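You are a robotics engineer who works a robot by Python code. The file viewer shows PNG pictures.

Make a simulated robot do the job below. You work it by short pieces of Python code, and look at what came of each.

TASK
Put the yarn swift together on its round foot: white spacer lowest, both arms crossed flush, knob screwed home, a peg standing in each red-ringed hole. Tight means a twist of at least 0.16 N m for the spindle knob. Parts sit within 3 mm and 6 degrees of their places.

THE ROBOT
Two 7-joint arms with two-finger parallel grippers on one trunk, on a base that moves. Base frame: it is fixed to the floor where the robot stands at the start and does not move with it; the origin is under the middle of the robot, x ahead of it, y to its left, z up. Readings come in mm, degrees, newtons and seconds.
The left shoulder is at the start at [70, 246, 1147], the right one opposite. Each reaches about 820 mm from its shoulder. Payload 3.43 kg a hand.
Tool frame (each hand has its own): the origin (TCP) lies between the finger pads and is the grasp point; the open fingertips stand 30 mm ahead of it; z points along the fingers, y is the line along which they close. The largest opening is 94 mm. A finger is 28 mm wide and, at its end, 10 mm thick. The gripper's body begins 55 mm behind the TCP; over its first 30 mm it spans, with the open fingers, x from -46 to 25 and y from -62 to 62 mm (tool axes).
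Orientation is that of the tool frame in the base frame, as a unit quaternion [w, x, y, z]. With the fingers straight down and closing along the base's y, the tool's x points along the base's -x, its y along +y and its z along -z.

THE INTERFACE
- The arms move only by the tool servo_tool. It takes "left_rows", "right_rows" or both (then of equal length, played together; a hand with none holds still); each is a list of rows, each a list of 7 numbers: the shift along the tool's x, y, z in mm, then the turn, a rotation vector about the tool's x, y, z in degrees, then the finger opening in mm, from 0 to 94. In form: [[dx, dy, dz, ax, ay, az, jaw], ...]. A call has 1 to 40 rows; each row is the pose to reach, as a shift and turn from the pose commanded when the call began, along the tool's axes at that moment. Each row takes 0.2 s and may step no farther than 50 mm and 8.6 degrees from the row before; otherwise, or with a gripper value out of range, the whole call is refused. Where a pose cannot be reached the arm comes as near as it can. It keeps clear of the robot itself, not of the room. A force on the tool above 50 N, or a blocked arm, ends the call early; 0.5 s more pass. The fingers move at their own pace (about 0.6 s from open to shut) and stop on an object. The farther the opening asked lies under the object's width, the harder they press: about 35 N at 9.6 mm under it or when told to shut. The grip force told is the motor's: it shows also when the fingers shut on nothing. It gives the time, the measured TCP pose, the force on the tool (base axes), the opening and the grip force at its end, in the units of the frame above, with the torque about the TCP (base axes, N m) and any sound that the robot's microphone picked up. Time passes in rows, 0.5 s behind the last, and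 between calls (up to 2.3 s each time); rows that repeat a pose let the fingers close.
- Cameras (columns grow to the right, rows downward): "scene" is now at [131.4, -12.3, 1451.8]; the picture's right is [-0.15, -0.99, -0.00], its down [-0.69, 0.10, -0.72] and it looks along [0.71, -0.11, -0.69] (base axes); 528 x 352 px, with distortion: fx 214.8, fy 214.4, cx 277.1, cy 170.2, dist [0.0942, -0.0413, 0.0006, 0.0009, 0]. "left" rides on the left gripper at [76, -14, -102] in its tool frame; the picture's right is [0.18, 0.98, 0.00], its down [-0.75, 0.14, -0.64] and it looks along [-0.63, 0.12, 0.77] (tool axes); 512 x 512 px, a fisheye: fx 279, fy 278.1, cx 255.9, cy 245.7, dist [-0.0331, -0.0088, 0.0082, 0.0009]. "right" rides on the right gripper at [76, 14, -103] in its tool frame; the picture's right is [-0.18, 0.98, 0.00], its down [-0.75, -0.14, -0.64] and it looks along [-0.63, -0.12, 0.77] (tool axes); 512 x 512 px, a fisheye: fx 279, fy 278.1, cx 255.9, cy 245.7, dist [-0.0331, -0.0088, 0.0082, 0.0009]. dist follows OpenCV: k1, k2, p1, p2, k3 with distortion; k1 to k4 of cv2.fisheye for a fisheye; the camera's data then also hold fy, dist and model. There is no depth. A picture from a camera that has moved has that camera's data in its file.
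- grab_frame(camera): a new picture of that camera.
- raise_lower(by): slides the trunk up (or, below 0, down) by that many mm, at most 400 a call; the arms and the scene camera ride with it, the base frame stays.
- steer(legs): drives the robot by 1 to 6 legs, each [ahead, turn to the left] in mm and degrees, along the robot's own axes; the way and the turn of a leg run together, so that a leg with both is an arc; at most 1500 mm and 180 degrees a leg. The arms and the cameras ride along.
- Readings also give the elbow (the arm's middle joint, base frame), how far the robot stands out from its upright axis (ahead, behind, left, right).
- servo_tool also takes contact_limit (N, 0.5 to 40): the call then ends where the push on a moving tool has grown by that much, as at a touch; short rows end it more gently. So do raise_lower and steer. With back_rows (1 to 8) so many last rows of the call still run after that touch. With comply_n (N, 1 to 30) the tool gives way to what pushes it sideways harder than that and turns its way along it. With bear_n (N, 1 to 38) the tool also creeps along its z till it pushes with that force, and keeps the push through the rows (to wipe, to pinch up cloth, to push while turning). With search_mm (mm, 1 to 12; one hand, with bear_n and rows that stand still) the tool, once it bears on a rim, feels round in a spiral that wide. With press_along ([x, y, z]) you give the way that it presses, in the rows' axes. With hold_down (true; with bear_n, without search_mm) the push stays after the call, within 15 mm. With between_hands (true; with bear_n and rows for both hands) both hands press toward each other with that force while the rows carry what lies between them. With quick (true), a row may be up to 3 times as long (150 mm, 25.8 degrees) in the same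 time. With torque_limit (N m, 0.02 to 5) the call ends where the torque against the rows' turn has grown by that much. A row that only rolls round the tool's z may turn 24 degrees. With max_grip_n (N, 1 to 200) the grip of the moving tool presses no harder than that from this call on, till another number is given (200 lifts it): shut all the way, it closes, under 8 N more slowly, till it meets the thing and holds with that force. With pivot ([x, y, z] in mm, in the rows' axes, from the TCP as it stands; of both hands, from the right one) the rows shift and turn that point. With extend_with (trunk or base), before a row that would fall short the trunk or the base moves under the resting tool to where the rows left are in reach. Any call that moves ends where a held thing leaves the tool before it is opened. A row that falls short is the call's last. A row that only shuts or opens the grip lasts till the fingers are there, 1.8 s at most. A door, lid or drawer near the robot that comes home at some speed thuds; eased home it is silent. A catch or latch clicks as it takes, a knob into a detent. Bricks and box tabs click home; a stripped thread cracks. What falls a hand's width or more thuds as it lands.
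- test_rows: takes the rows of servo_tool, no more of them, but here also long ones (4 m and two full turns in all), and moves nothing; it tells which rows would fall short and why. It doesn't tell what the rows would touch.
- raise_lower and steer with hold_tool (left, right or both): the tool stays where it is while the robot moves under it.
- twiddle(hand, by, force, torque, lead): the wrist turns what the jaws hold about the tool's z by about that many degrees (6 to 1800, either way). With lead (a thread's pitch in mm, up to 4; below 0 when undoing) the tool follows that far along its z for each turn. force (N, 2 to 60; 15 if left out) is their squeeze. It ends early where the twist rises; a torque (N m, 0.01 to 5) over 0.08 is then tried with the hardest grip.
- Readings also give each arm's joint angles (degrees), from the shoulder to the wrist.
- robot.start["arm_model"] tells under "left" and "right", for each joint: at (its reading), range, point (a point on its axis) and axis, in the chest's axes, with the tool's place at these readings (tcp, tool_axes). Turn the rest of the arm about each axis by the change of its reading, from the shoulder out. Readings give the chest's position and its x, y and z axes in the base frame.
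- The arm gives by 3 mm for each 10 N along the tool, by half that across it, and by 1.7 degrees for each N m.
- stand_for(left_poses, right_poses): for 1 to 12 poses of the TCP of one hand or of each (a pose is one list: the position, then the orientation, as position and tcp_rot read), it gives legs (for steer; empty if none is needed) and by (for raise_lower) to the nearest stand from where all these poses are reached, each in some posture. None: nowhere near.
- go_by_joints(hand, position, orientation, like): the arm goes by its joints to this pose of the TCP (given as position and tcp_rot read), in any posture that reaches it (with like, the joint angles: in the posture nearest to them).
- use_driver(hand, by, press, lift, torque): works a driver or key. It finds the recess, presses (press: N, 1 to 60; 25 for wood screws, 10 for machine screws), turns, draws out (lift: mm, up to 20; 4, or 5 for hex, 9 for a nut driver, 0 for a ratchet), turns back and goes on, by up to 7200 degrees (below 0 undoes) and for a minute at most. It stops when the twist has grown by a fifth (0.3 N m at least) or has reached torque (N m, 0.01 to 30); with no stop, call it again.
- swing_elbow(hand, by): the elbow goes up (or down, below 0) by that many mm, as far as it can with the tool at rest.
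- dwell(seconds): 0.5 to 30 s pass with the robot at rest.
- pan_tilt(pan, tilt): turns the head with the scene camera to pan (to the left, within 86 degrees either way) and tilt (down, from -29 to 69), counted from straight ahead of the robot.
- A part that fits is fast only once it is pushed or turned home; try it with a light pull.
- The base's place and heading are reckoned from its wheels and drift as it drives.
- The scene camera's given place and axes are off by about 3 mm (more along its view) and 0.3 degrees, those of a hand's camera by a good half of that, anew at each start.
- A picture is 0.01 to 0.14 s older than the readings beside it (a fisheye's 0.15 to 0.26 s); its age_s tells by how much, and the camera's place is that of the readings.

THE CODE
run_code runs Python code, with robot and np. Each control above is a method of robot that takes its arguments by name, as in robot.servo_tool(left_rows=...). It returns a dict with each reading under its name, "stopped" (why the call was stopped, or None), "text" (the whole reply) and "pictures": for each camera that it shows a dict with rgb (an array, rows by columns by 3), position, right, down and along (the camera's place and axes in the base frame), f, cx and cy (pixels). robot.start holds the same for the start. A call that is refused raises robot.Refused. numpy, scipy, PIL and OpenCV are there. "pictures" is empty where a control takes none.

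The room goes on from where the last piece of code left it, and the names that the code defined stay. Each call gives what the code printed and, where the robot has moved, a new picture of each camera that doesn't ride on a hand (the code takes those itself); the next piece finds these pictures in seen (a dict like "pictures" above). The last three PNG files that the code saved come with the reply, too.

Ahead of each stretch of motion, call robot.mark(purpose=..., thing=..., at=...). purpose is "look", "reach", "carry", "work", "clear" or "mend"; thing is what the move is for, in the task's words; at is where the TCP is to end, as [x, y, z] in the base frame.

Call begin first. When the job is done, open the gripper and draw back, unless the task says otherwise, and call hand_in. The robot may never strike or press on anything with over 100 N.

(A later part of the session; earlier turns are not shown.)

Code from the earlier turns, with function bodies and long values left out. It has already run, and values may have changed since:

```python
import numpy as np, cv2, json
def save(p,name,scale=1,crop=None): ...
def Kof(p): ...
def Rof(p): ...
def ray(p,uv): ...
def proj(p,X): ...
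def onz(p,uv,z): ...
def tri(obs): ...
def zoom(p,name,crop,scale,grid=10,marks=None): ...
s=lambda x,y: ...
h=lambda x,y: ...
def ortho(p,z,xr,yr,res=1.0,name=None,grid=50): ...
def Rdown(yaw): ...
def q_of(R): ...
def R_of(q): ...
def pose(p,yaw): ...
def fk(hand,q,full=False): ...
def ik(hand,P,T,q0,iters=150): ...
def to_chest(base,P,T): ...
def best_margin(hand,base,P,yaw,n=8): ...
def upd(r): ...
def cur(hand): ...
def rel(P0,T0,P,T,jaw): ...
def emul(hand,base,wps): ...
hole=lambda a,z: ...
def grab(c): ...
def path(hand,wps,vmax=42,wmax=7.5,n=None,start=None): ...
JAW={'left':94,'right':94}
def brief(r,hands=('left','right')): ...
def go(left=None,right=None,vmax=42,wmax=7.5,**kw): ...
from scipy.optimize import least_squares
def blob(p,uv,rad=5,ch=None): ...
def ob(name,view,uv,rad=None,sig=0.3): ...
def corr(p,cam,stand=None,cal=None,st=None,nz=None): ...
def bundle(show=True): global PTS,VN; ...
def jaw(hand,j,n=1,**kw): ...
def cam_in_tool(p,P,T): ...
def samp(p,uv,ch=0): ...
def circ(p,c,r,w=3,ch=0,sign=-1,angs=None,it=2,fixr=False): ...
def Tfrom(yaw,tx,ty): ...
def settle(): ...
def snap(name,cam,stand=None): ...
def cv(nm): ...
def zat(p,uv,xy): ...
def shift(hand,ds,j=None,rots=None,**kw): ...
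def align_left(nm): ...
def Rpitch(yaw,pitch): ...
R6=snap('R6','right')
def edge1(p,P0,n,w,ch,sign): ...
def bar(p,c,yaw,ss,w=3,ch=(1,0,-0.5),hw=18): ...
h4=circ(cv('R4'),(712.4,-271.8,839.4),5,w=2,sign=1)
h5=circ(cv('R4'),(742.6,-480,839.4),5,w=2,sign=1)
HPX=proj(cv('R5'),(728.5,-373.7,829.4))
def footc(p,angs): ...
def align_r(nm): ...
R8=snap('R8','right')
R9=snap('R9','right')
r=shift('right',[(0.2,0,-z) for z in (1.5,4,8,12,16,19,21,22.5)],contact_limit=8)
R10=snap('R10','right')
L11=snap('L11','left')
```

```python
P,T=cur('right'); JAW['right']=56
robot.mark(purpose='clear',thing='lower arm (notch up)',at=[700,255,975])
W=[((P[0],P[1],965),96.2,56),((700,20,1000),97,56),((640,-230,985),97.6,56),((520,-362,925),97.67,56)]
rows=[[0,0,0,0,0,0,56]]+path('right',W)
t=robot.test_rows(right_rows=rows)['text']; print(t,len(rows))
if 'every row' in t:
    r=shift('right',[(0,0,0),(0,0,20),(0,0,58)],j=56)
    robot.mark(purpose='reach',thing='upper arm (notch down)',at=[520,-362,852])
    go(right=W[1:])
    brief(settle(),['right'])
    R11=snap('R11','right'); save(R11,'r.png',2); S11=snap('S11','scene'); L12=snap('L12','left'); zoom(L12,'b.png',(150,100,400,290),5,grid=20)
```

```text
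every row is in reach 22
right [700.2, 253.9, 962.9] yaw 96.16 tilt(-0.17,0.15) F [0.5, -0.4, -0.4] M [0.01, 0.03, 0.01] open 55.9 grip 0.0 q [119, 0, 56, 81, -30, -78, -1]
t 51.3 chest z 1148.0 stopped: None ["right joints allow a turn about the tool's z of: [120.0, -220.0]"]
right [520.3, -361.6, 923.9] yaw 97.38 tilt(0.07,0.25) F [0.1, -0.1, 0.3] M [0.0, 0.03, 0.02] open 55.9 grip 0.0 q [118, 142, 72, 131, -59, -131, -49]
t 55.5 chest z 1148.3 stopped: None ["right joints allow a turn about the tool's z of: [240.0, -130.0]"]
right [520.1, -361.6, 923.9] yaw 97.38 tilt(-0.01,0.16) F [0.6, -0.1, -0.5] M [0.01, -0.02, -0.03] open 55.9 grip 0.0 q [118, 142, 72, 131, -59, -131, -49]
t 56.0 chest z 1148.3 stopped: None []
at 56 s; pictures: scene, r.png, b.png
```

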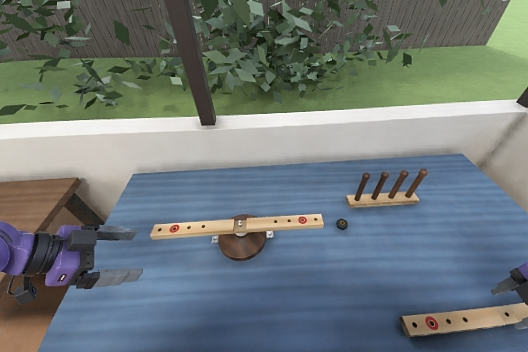

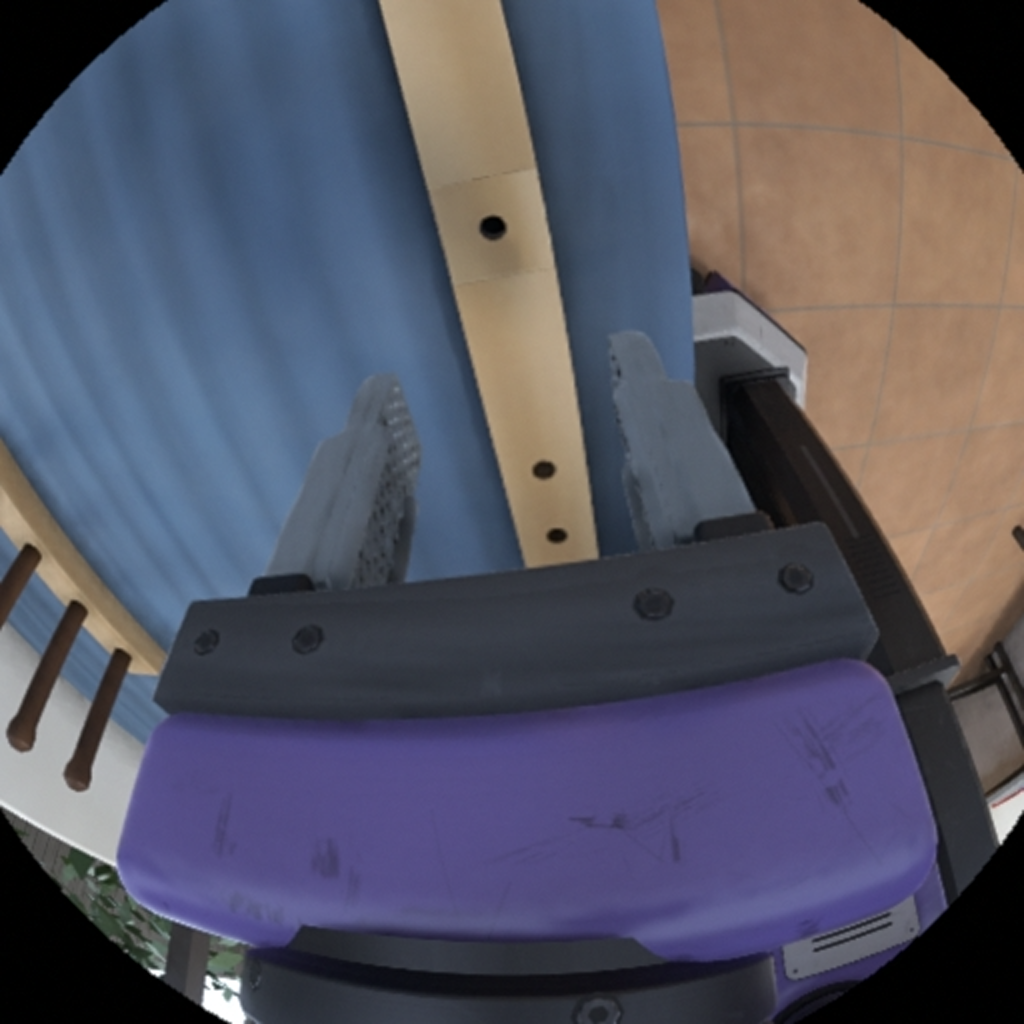

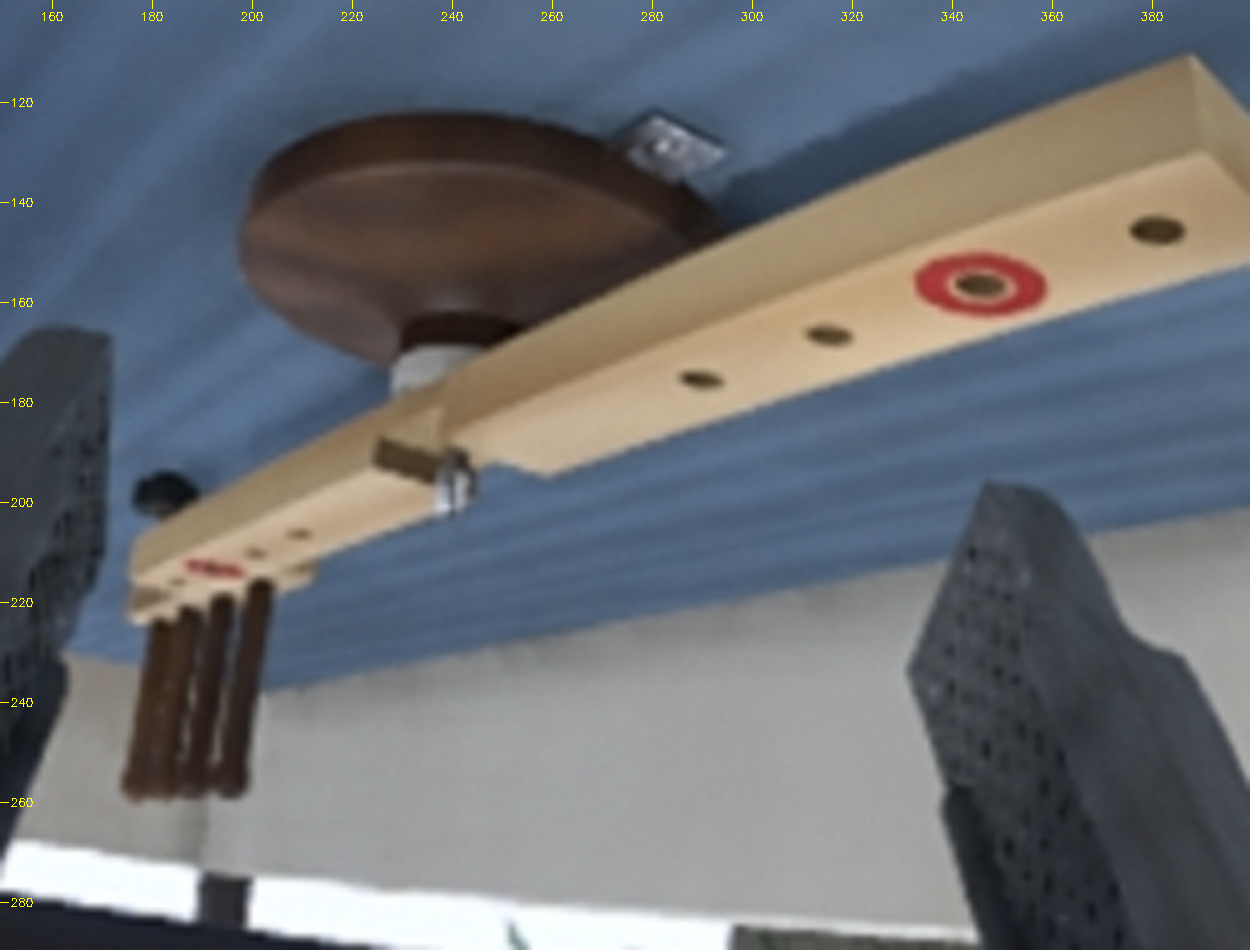

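```python
p=cv('R11')
hs=[circ(p,onz(p,h(*uv),840),r_,w=2,sign=1) for uv,r_ in (((493,227),4.4),((543,469),4.9),((557,535),4.9))]
for x in hs: print(x[:3])
print(np.linalg.norm(hs[0][0]-hs[1][0]),np.linalg.norm(hs[2][0]-hs[1][0]))
B=bar(p,hs[0][0],97.6,np.r_[-75:150:4]); print(B,cam_in_tool(R11,*R11['tcp'])[0])
ya=(B[0][1]+B[1][1])/2; G=hs[0][0]+36*np.array([np.cos(np.radians(ya)),np.sin(np.radians(ya)),0]); print(G,ya)
if np.hypot(G[0]-520,G[1]+361.5)<4:
    robot.mark(purpose='reach',thing='upper arm (notch down)',at=[G[0],G[1],852])
    go(right=[((G[0],G[1],852.5),ya,56)],vmax=25)
    r=jaw('right',20)
    R12=snap('R12','right'); save(R12,'r.png',2)
```

```text
(array([ 525.4, -395.9,  840. ]), 4.29, 0.05)
(array([ 511.3, -292.1,  840. ]), 4.77, 0.05)
(array([ 506. , -252.7,  840. ]), 4.65, 0.05)
104.67661394352494 39.84216353517343
[(18.16, 97.72, 0.05), (-18.11, 97.68, 0.04)] [  76.2   12.3 -101.5]
[ 520.5 -360.2  840. ] 97.7
right [521.5, -359.3, 852.4] yaw 97.87 tilt(-0.09,0.08) F [-0.1, 0.7, 0.0] M [-0.01, 0.02, -0.01] open 55.9 grip 0.0 q [114, 143, 61, 128, -77, -112, -61]
t 57.3 chest z 1145.5 stopped: None ["right joints allow a turn about the tool's z of: [240.0, -110.0]"]
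right [521.4, -359.5, 852.1] yaw 97.87 tilt(-0.16,-0.01) F [-0.7, 0.1, 0.6] M [-0.02, 0.04, 0.01] open 35.5 grip 35.1 q [114, 143, 61, 128, -77, -112, -61]
t 57.9 chest z 1145.5 stopped: None ["right joints allow a turn about the tool's z of: [240.0, -110.0]"]
at 58 s; pictures: scene, r.png
```

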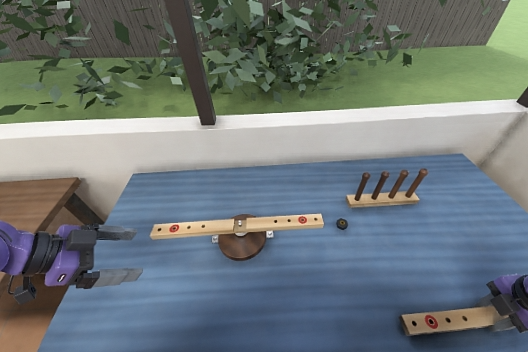

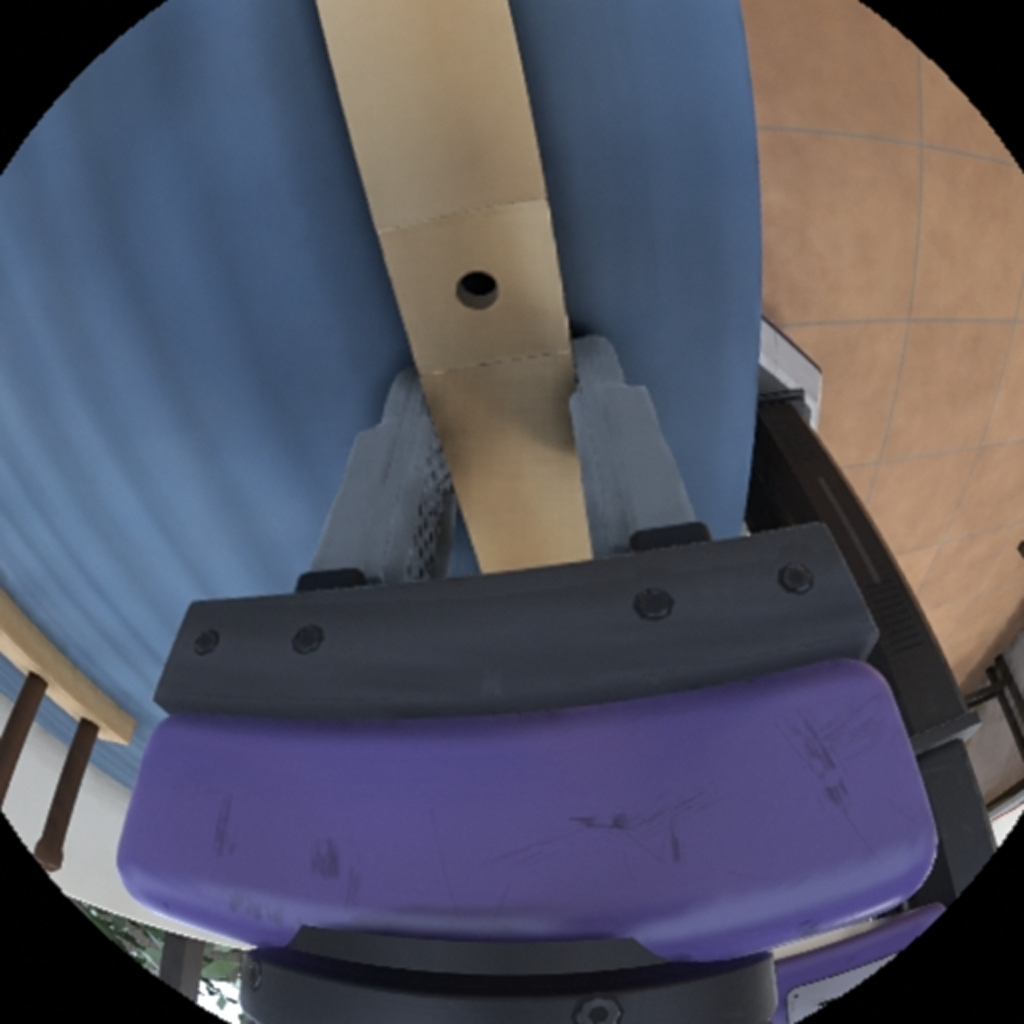

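```python
robot.mark(purpose='carry',thing='upper arm (notch down)',at=[737,259,907])
go(right=[((526,-356,915),97.5,20),((640,-225,975),80,20),((705,20,980),42,20),((733,235,972),9,20),((737,259,948),6.2,20)],vmax=36,wmax=6)
brief(settle(),['right'])
R13=snap('R13','right'); L13=snap('L13','left'); save(R13,'r.png',2); zoom(L13,'a.png',(100,80,400,290),4,grid=20);
```

```text
right [734.1, 260.1, 947.9] yaw 6.31 tilt(0.24,-0.22) F [-0.2, 0.2, -2.4] M [0.04, -0.07, 0.0] open 35.5 grip 34.4 q [98, 5, 78, 72, -49, -99, 99]
t 62.9 chest z 1145.1 stopped: None ["right joints allow a turn about the tool's z of: [110.0, -290.0]"]
right [734.5, 259.9, 948.0] yaw 6.42 tilt(0.25,-0.33) F [-0.6, 0.0, -2.1] M [0.01, -0.1, 0.02] open 35.5 grip 35.1 q [98, 5, 78, 72, -49, -99, 99]
t 63.4 chest z 1145.0 stopped: None []
at 63 s; pictures: scene, r.png, a.png
```

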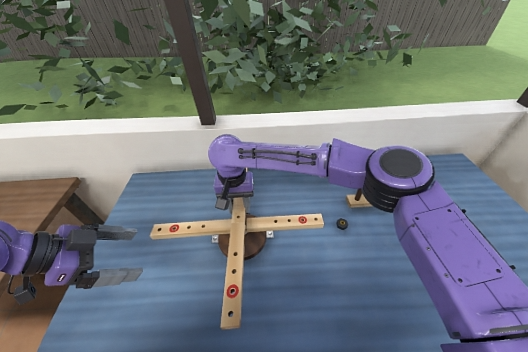

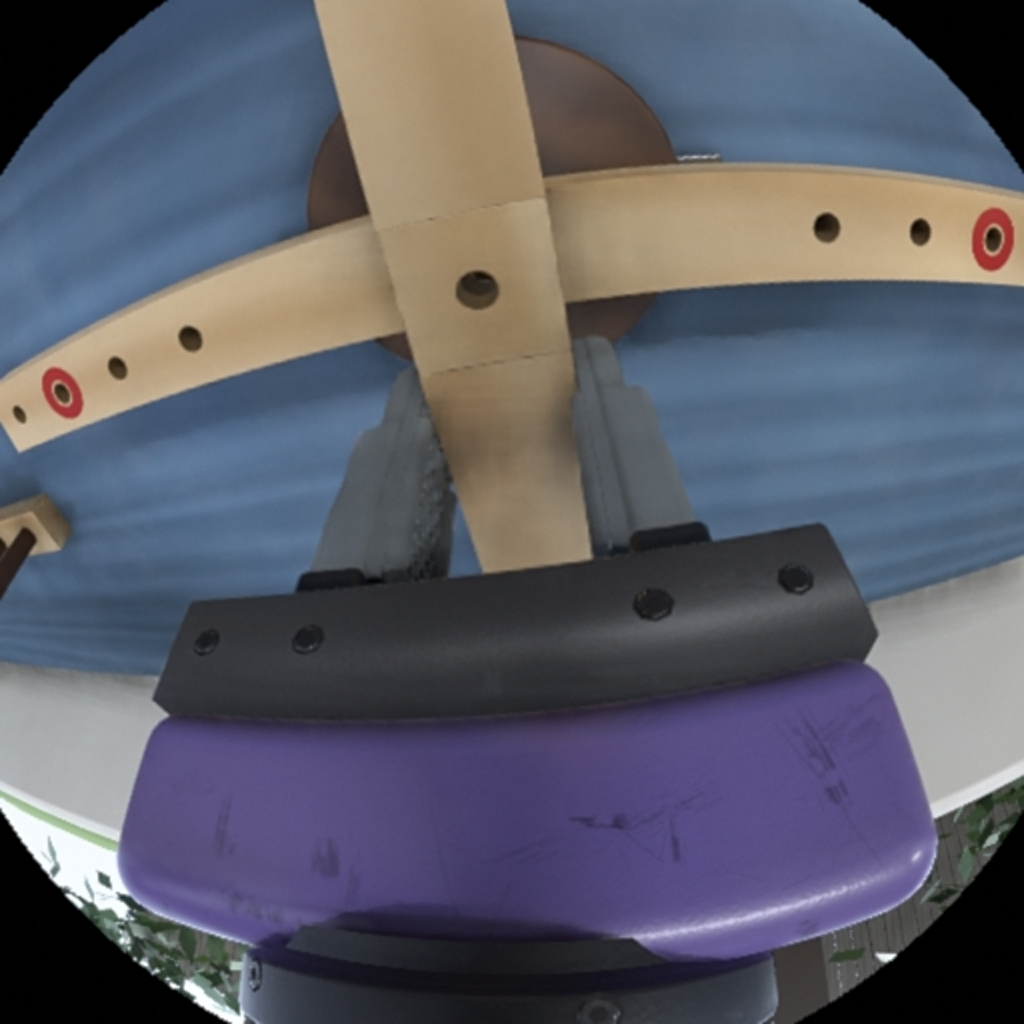

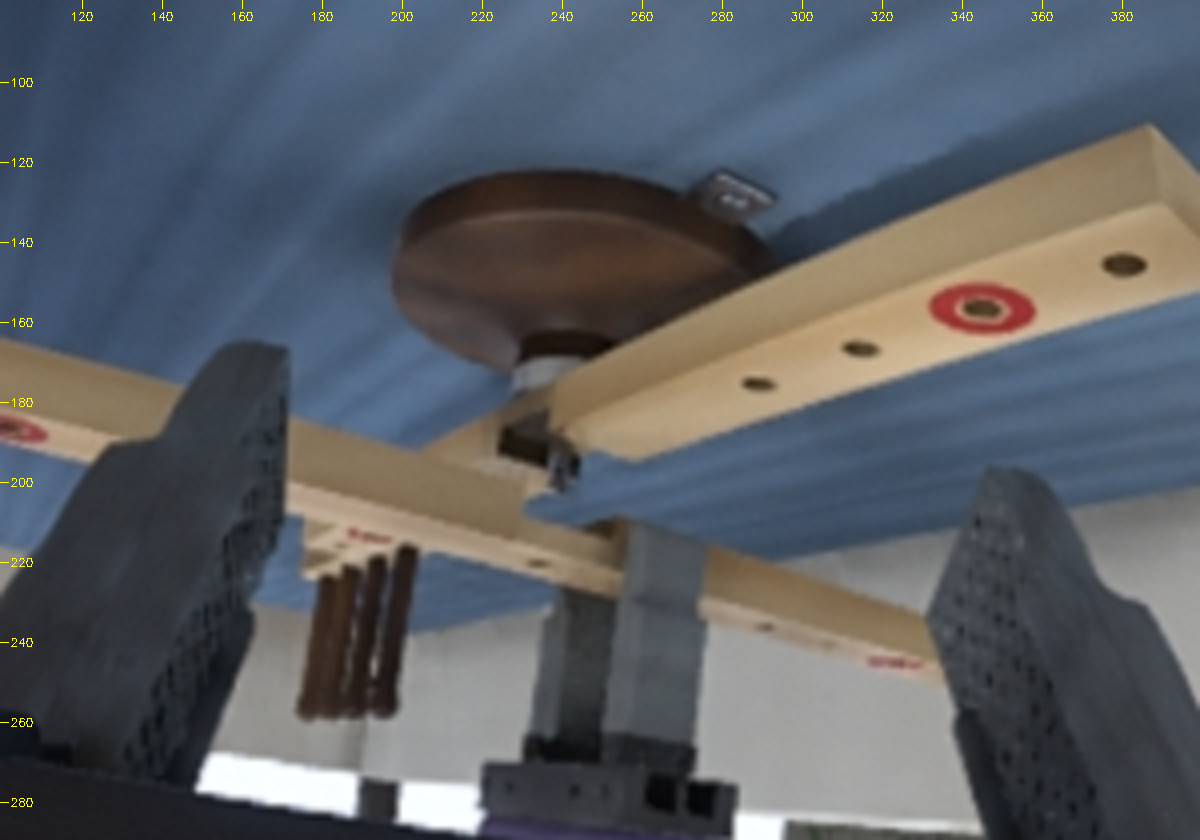

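```python
def lower_pose(p,c0=(700,255),ya=96.2,z=895,ss=(-184.7,-144.7,-104.7,104.7,144.7,184.7)):
    u=np.array([np.cos(np.radians(ya)),np.sin(np.radians(ya)),0]); px=[];S=[]
    for s_ in ss:
        X=np.r_[c0,z]+s_*u; q=proj(p,X)
        if not(12<q[0]<500 and 12<q[1]<290): continue
        q=blob(p,blob(p,q,9),8)
        c=circ(p,onz(p,q,z),4.8,w=2,sign=1,it=3); px.append(proj(p,c[0]));S.append(s_)
    px=np.array(px);S=np.array(S)
    def f(x):
        u=np.array([np.cos(np.radians(x[3])),np.sin(np.radians(x[3])),np.radians(x[4])]); return (proj(p,x[:3]+S[:,None]*u)-px).ravel()
    sol=least_squares(f,np.r_[c0,z,ya,0]); return sol.x,np.abs(sol.fun).max()
def align_u(nm):
    p=cv(nm); x,e=lower_pose(p); print('lower',x.round(2).tolist(),round(e,2),bar(p,x[:3],x[3],np.r_[-160:-45:4,35:160:4],w=1.5,ch=(1,0,0)))
    z=p['position'][2]-114.3
    for _ in range(2):
        hc=circ(p,onz(p,h(477.5,289.5),z),4.4,w=2,sign=1,it=3); B=bar(p,hc[0],6.3,np.r_[-60:-30:2,45:78:2],w=2.5)
        wd=B[0][0]-B[1][0]; z=p['position'][2]-(p['position'][2]-z)*36.2/wd
    print('upper',hc[0].round(2).tolist(),hc[1:3],B,'depth',round(p['position'][2]-z,1))
    d=x[:3]-hc[0]; dy=x[3]-90-(B[0][1]+B[1][1])/2; print('delta',d.round(2).tolist(),'dyaw',round(dy,2)); return d,dy
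d,dy=align_u('R13')
zoom(R13,'a.png',(218,125,260,165),20);
```

```text
lower [701.77, 255.12, 896.47, 96.31, 0.02] 0.11 [(18.02, 96.23, 0.04), (-18.05, 96.3, 0.03)]
upper [698.95, 254.45, 933.67] (4.7, 0.03) [(17.53, 5.19, 0.15), (-18.56, 6.35, 0.05)] depth 118.6
delta [2.82, 0.67, -37.2] dyaw 0.54
at 63 s; pictures: a.png
```

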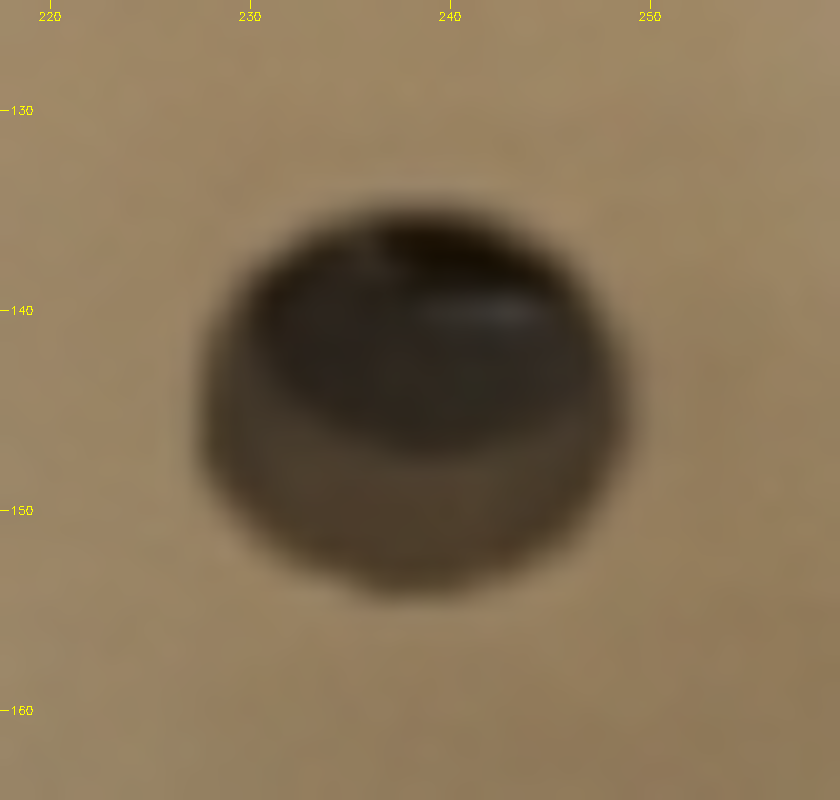

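```python
for nm in ('R12','R13'):
    p=cv(nm); z=p['position'][2]-113
    hc=circ(p,onz(p,h(477.5,289.5),z),4.4,w=2,sign=1,it=3); print(nm,proj(p,hc[0]).round(2).tolist(),hc[1],bar(p,hc[0],97.87 if nm=='R12' else 6.4,np.r_[-62:-26:1.5],w=2.5), p['position'][2]-840)
p=cv('R12'); z=p['position'][2]-113; hc=circ(p,onz(p,h(477.5,289.5),z),4.4,w=2,sign=1,it=3); print(bar(p,hc[0],97.87,np.r_[-62:10:1.5],w=2.5))
def align_u(nm):
    p=cv(nm); x,e=lower_pose(p); print('lower',x.round(2).tolist(),round(e,2))
    z=p['position'][2]-113
    for _ in range(3):
        hc=circ(p,onz(p,h(477.5,289.5),z),4.4,w=2,sign=1,it=3); B=bar(p,hc[0]-45*np.array([np.cos(.11),np.sin(.11),0]),6.3,np.r_[-17:18:1.],w=2.5)
        wd=B[0][0]-B[1][0]; z=p['position'][2]-(p['position'][2]-z)*36.15/wd
    B2=bar(p,hc[0],6.3,np.r_[-60:-30:2,58:80:2],w=2.5)[1]
    print('upper',hc[0].round(2).tolist(),hc[1:3],B,B2,'depth',round(p['position'][2]-z,1))
    d=x[:3]-hc[0]; dy=x[3]-90-B2[1]; print('delta',d.round(2).tolist(),'dyaw',round(dy,2)); return d,dy
d,dy=align_u('R13')
```

```text
R12 [238.16, 144.99] 4.41 [(17.78, 97.47, 0.02), (-17.6, 97.58, 0.01)] 116.16503279569145
R13 [238.17, 144.83] 4.49 [(17.6, 6.21, 0.01), (-17.85, 6.21, 0.01)] 211.96127073041725
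[(17.79, 97.48, 0.02), (-17.47, 97.74, 0.04)]
lower [701.77, 255.12, 896.47, 96.31, 0.02] 0.11
upper [697.9, 254.74, 936.7] (4.58, 0.03) [(18.01, 6.27, 0.02), (-18.14, 6.19, 0.02)] (-18.11, 6.32, 0.03) depth 115.3
delta [3.87, 0.37, -40.23] dyaw -0.01
at 63 s; pictures: none, as the robot has not moved
```

```python
shift('right',[(3.7,0.4,-7),(3.7,0.4,-13)])
brief(settle(),['right']); R14=snap('R14','right'); d,dy=align_u('R14')
zoom(R14,'a.png',(218,125,260,165),20);
```

```text
right [739.7, 259.6, 935.2] yaw 6.54 tilt(0.26,-0.44) F [-0.9, 0.0, -2.5] M [0.01, -0.09, 0.0] open 35.5 grip 34.9 q [97, 5, 77, 70, -50, -97, 98]
t 64.3 chest z 1145.1 stopped: None ["right joints allow a turn about the tool's z of: [110.0, -290.0]"]
right [739.7, 259.8, 934.9] yaw 6.54 tilt(0.26,-0.44) F [0.4, 0.1, -2.2] M [-0.01, -0.09, -0.03] open 35.5 grip 34.8 q [97, 5, 77, 70, -50, -97, 98]
t 64.8 chest z 1145.0 stopped: None []
lower [703.23, 256.19, 895.65, 96.27, 0.08] 0.1
upper [703.81, 256.31, 923.4] (4.57, 0.05) [(18.04, 6.28, 0.01), (-18.11, 6.19, 0.02)] (-18.1, 6.31, 0.02) depth 115.3
delta [-0.58, -0.13, -27.75] dyaw -0.04
at 65 s; pictures: scene, a.png
```

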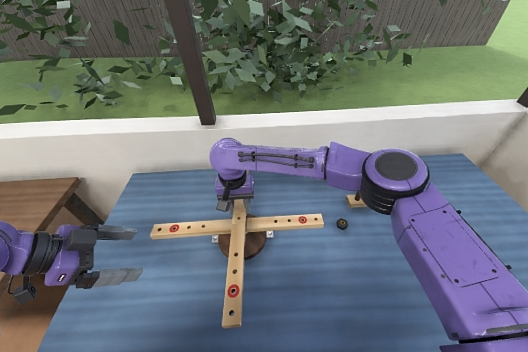

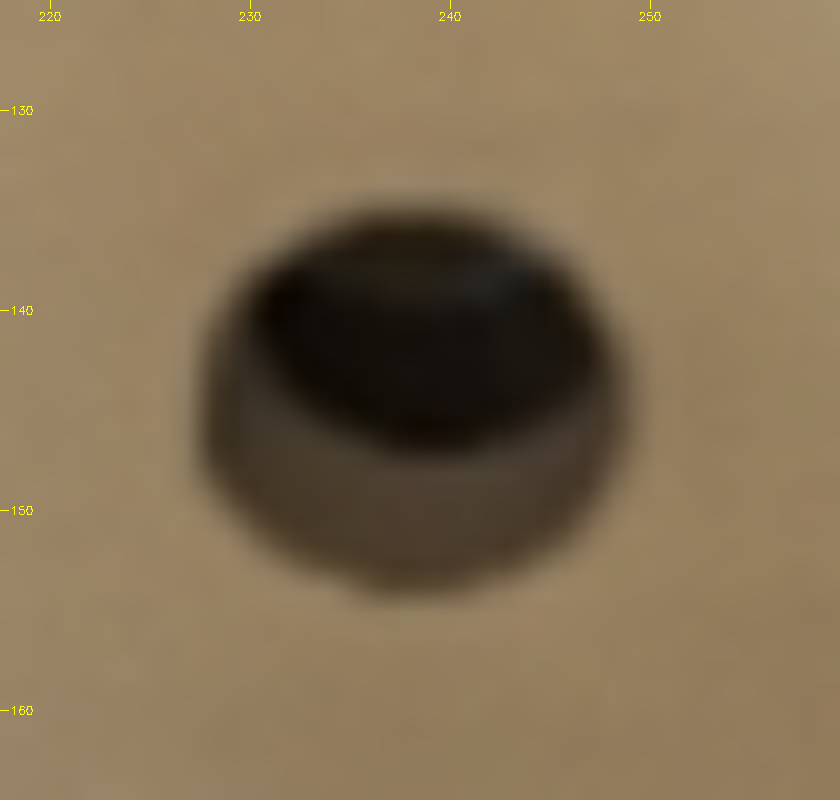

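```python
r=shift('right',[(-0.35,-0.2,-z) for z in (2,4,6,8,11,14,17,19,21,24,26,28,29)],contact_limit=7)
brief(settle(),['right']); R15=snap('R15','right'); zoom(R15,'a.png',(150,70,330,230),6,grid=20)
L15=snap('L15','left'); zoom(L15,'b.png',(150,100,400,290),5,grid=20)
UPX=np.array([238.17,144.83])
def align_u2(nm):
    p=cv(nm); x,e=lower_pose(p); hc=onz(p,UPX,p['position'][2]-115.3)
    B=bar(p,hc-45*np.array([np.cos(.11),np.sin(.11),0]),6.3,np.r_[-17:18:1.],w=2.5)
    print('lower',x.round(2).tolist(),round(e,2),'delta',(x[:3]-hc).round(2).tolist(),B)
align_u2('R15')
```

```text
right [738.3, 259.5, 918.8] yaw 6.42 tilt(0.24,-0.22) F [0.1, -0.8, -1.0] M [0.0, -0.04, 0.03] open 35.5 grip 34.9 q [96, 4, 76, 70, -52, -95, 97]
t 67.4 chest z 1146.0 stopped: stopped in row 11 (right hand): the force on the tool changed by as much as was asked; the commanded pose now lies on the row's line, as far along as the tool got ["right joints allow a turn about the tool's z of: [110.0, -280.0]", "stopped in row 11 (right hand): the force on the tool changed by as much as was asked; the commanded pose now lies on the row's line, as far along as the tool got"]
right [738.3, 259.3, 918.8] yaw 6.31 tilt(0.13,-0.22) F [0.2, 1.5, -0.8] M [0.06, -0.01, -0.05] open 35.5 grip 35.7 q [96, 4, 76, 70, -52, -95, 97]
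t 67.9 chest z 1146.2 stopped: None []
lower [703.59, 255.27, 895.5, 96.14, 0.02] 0.08 delta [-0.22, -0.24, -10.66] [(18.08, 6.18, 0.01), (-18.08, 6.09, 0.02)]
at 68 s; pictures: scene, a.png, b.png
```

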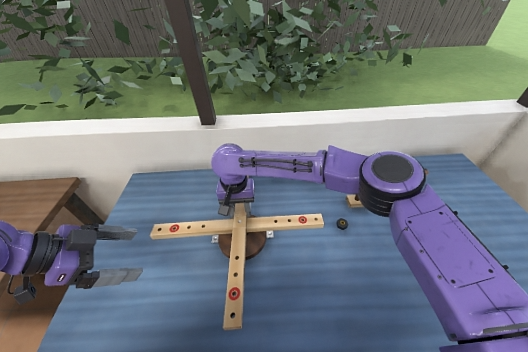

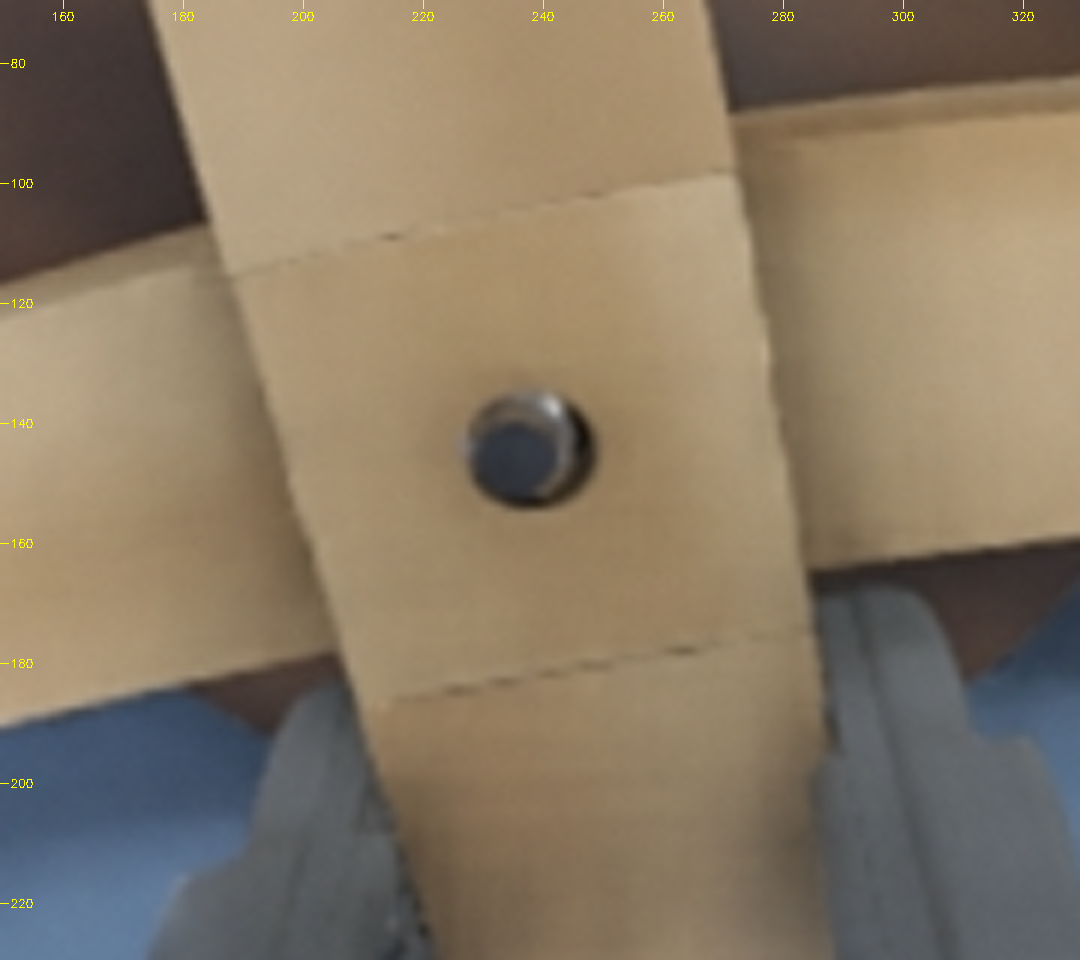

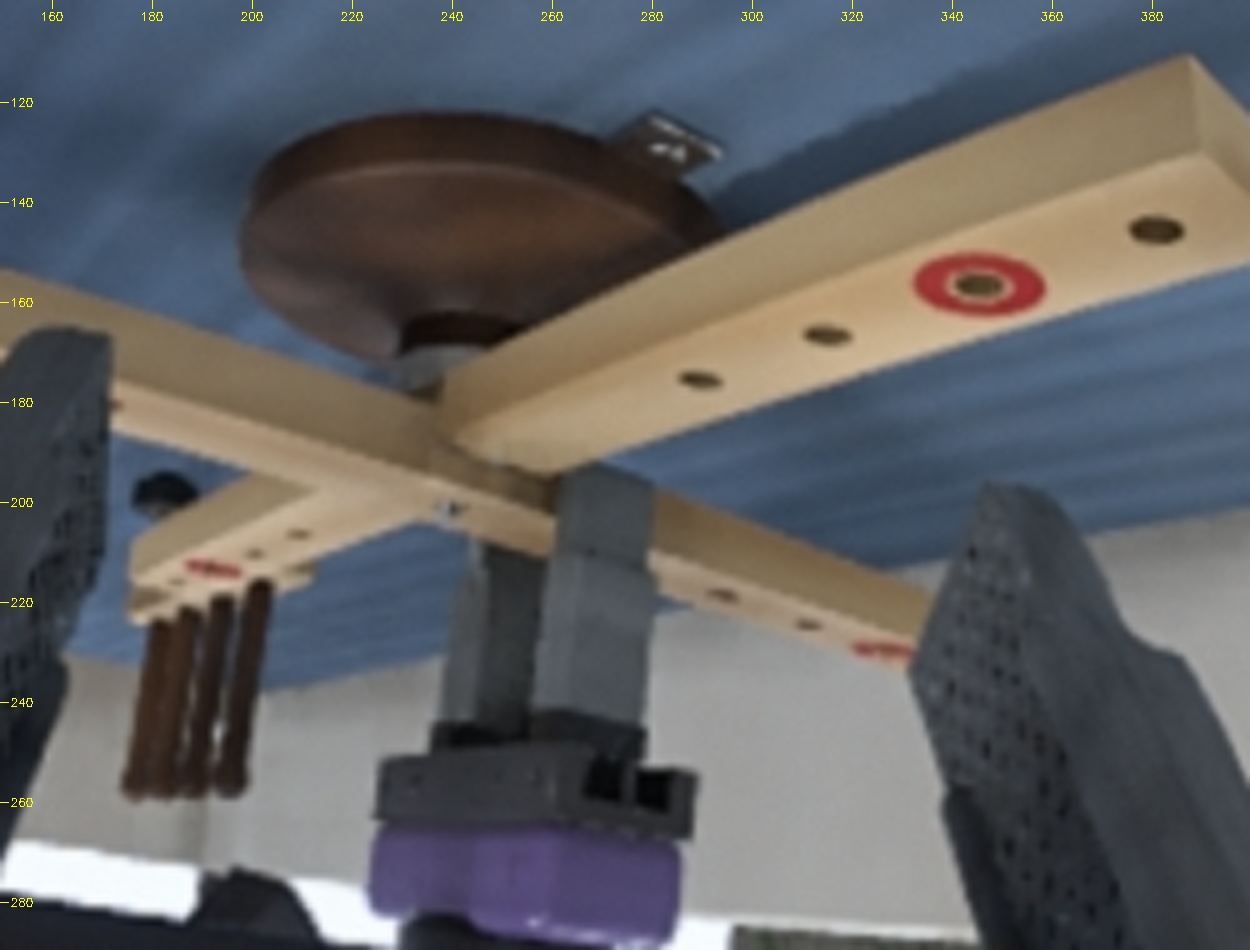

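```python
r=shift('right',[(-0.1,-0.3,0),(-0.2,-0.5,-1),(-0.2,-0.5,-2.5),(-0.2,-0.5,-4.5),(-0.2,-0.5,-7),(-0.2,-0.5,-9.5),(-0.2,-0.5,-11),(-0.2,-0.5,-12)],contact_limit=8)
brief(settle(),['right']); R16=snap('R16','right'); zoom(R16,'a.png',(150,70,330,230),6,grid=20)
L16=snap('L16','left'); zoom(L16,'b.png',(150,100,400,290),5,grid=20)
align_u2('R16')
```

```text
right [738.4, 259.0, 918.6] yaw 6.19 tilt(-0.22,-0.24) F [-1.0, 0.3, -1.0] M [0.0, -0.05, 0.02] open 35.5 grip 35.0 q [96, 4, 75, 70, -51, -95, 96]
t 69.7 chest z 1146.0 stopped: stopped in row 6 (right hand): the force on the tool changed by as much as was asked; the commanded pose now lies on the row's line, as far along as the tool got ["right joints allow a turn about the tool's z of: [110.0, -280.0]", "stopped in row 6 (right hand): the force on the tool changed by as much as was asked; the commanded pose now lies on the row's line, as far along as the tool got"]
right [738.2, 259.2, 918.0] yaw 6.19 tilt(0.24,-0.22) F [0.5, 0.8, 0.4] M [0.04, -0.01, 0.0] open 35.5 grip 34.8 q [96, 4, 75, 70, -52, -94, 97]
t 70.2 chest z 1146.2 stopped: None []
lower [702.9, 256.19, 896.03, 96.16, -0.08] 0.06 delta [-0.27, 0.21, -10.53] [(18.19, 6.01, 0.02), (-17.96, 5.92, 0.01)]
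at 70 s; pictures: scene, a.png, b.png
```

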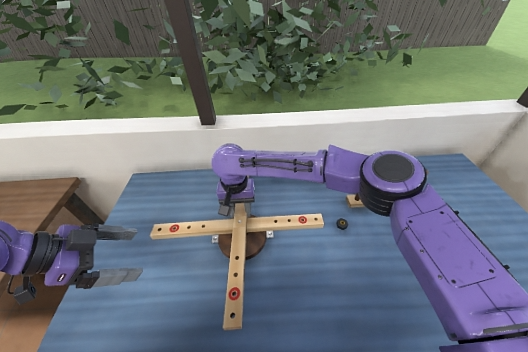

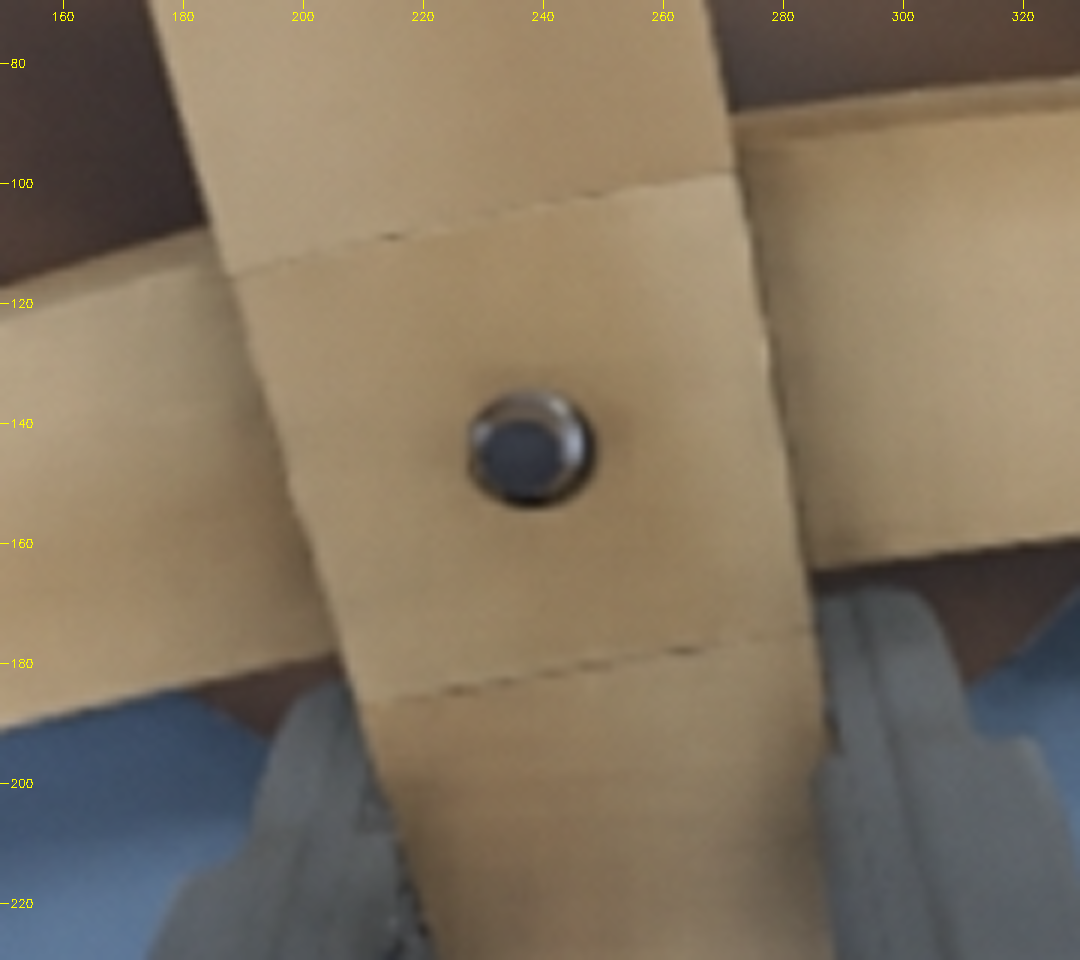

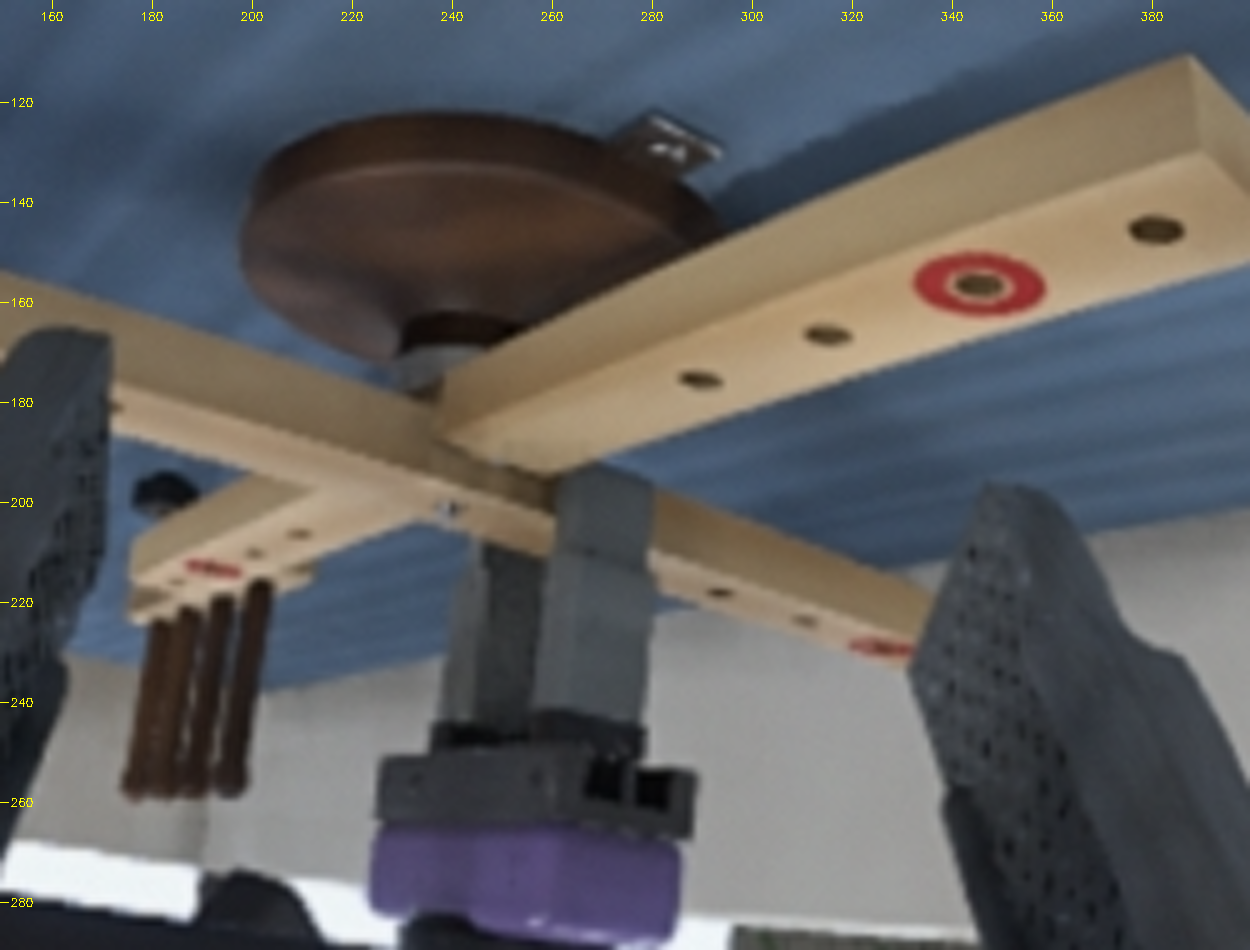

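```python
p=cv('R16'); x,e=lower_pose(p); zu=p['position'][2]-115.3; hc=onz(p,UPX,zu)
u=np.array([np.cos(np.radians(6.1)),np.sin(np.radians(6.1)),0]); n=np.array([-u[1],u[0],0])
for nm,z0,ts in (('seam',zu,np.arange(-14,14.1,.5)),):
    for sd in (-1,1):
        ss=sd*np.arange(15,22,0.1); prof=np.array([samp(p,proj(p,hc+s_*u+ts[:,None]*n),0).mean() for s_ in ss])
        print(sd,[(round(a,1),round(b_,1)) for a,b_ in zip(ss[20:52:2],prof[20:52:2].astype(float))])
print('lower edges rel. upper hole',bar(p,(hc[0],hc[1],x[2]),96.16,np.r_[-60:-30:1,24:60:1],w=1.5,ch=(1,0,0)))
# notch width of lower arm from earlier picture
p4=cv('R4'); u4=np.array([np.cos(np.radians(98.27)),np.sin(np.radians(98.27)),0]); n4=np.array([-u4[1],u4[0],0]); c4=(h4[0]+h5[0])/2
for sd in (-1,1): print(sd,np.median([18.3+edge1(p4,c4+sd*18.3*u4+t*n4,sd*u4,1.5,0,1) for t in range(-14,15)]))
p5=cv('R6'); z5=R6['position'][2]-115.0; u5=np.array([np.cos(np.radians(96.37)),np.sin(np.radians(96.37)),0]); n5=np.array([-u5[1],u5[0],0]); c5=onz(p5,HPX,z5-10)+[0,0,10]
print(bar(p5,c5,96.37,np.r_[-100:-22:3]))
for sd in (-1,1): print(sd,np.median([18.3+edge1(p5,c5+sd*18.3*u5+t*n5,sd*u5,2,0,1) for t in range(-12,13)]))
```

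```text
-1 [(np.float64(-17.0), np.float64(164.5)), (np.float64(-17.2), np.float64(164.7)), (np.float64(-17.4), np.float64(165.2)), (np.float64(-17.6), np.float64(165.6)), (np.float64(-17.8), np.float64(165.3)), (np.float64(-18.0), np.float64(163.5)), (np.float64(-18.2), np.float64(161.1)), (np.float64(-18.4), np.float64(160.1)), (np.float64(-18.6), np.float64(160.8)), (np.float64(-18.8), np.float64(161.9)), (np.float64(-19.0), np.float64(162.7)), (np.float64(-19.2), np.float64(163.3)), (np.float64(-19.4), np.float64(163.7)), (np.float64(-19.6), np.float64(163.9)), (np.float64(-19.8), np.float64(164.1)), (np.float64(-20.0), np.float64(164.2))]
1 [(np.float64(17.0), np.float64(147.5)), (np.float64(17.2), np.float64(147.4)), (np.float64(17.4), np.float64(146.5)), (np.float64(17.6), np.float64(144.5)), (np.float64(17.8), np.float64(141.6)), (np.float64(18.0), np.float64(138.6)), (np.float64(18.2), np.float64(136.7)), (np.float64(18.4), np.float64(136.9)), (np.float64(18.6), np.float64(138.8)), (np.float64(18.8), np.float64(141.3)), (np.float64(19.0), np.float64(143.4)), (np.float64(19.2), np.float64(144.8)), (np.float64(19.4), np.float64(145.4)), (np.float64(19.6), np.float64(145.6)), (np.float64(19.8), np.float64(145.6)), (np.float64(20.0), np.float64(145.4))]
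lower edges rel. upper hole [(18.25, 96.12, 0.04), (-17.83, 96.19, 0.05)]
-1 18.25449495909361
1 18.345551430736933
[(18.2, 96.44, 0.01), (-18.22, 96.4, 0.02)]
-1 18.376009090400427
1 18.46187734403035
at 70 s; pictures: none, as the robot has not moved
```

```python
robot.mark(purpose='work',thing='upper arm (notch down)',at=[738,259.4,907])
r=shift('right',[(-0.15,0.1,0),(-0.3,0.2,0),(-0.45,0.3,0),(-0.6,0.35,0),(-0.7,0.35,0)]+[(-0.7,0.35,0)]*7,bear_n=4)
R17=snap('R17','right'); zoom(R17,'a.png',(150,70,330,230),6,grid=20)
L17=snap('L17','left'); zoom(L17,'b.png',(150,100,400,290),5,grid=20)
align_u2('R17')
```

```text
right [736.5, 259.1, 918.1] yaw 6.31 tilt(0.25,-0.33) F [-0.7, -0.2, 0.9] M [-0.08, 0.06, 0.04] open 35.5 grip 34.9 q [96, 4, 75, 70, -51, -94, 97]
t 72.7 chest z 1146.2 stopped: None ["right joints allow a turn about the tool's z of: [110.0, -280.0]"]
lower [702.04, 256.22, 895.97, 96.24, 0.06] 0.05 delta [0.2, 0.53, -9.39] [(18.1, 6.15, 0.02), (-18.09, 6.08, 0.01)]
at 73 s; pictures: scene, a.png, b.png
```

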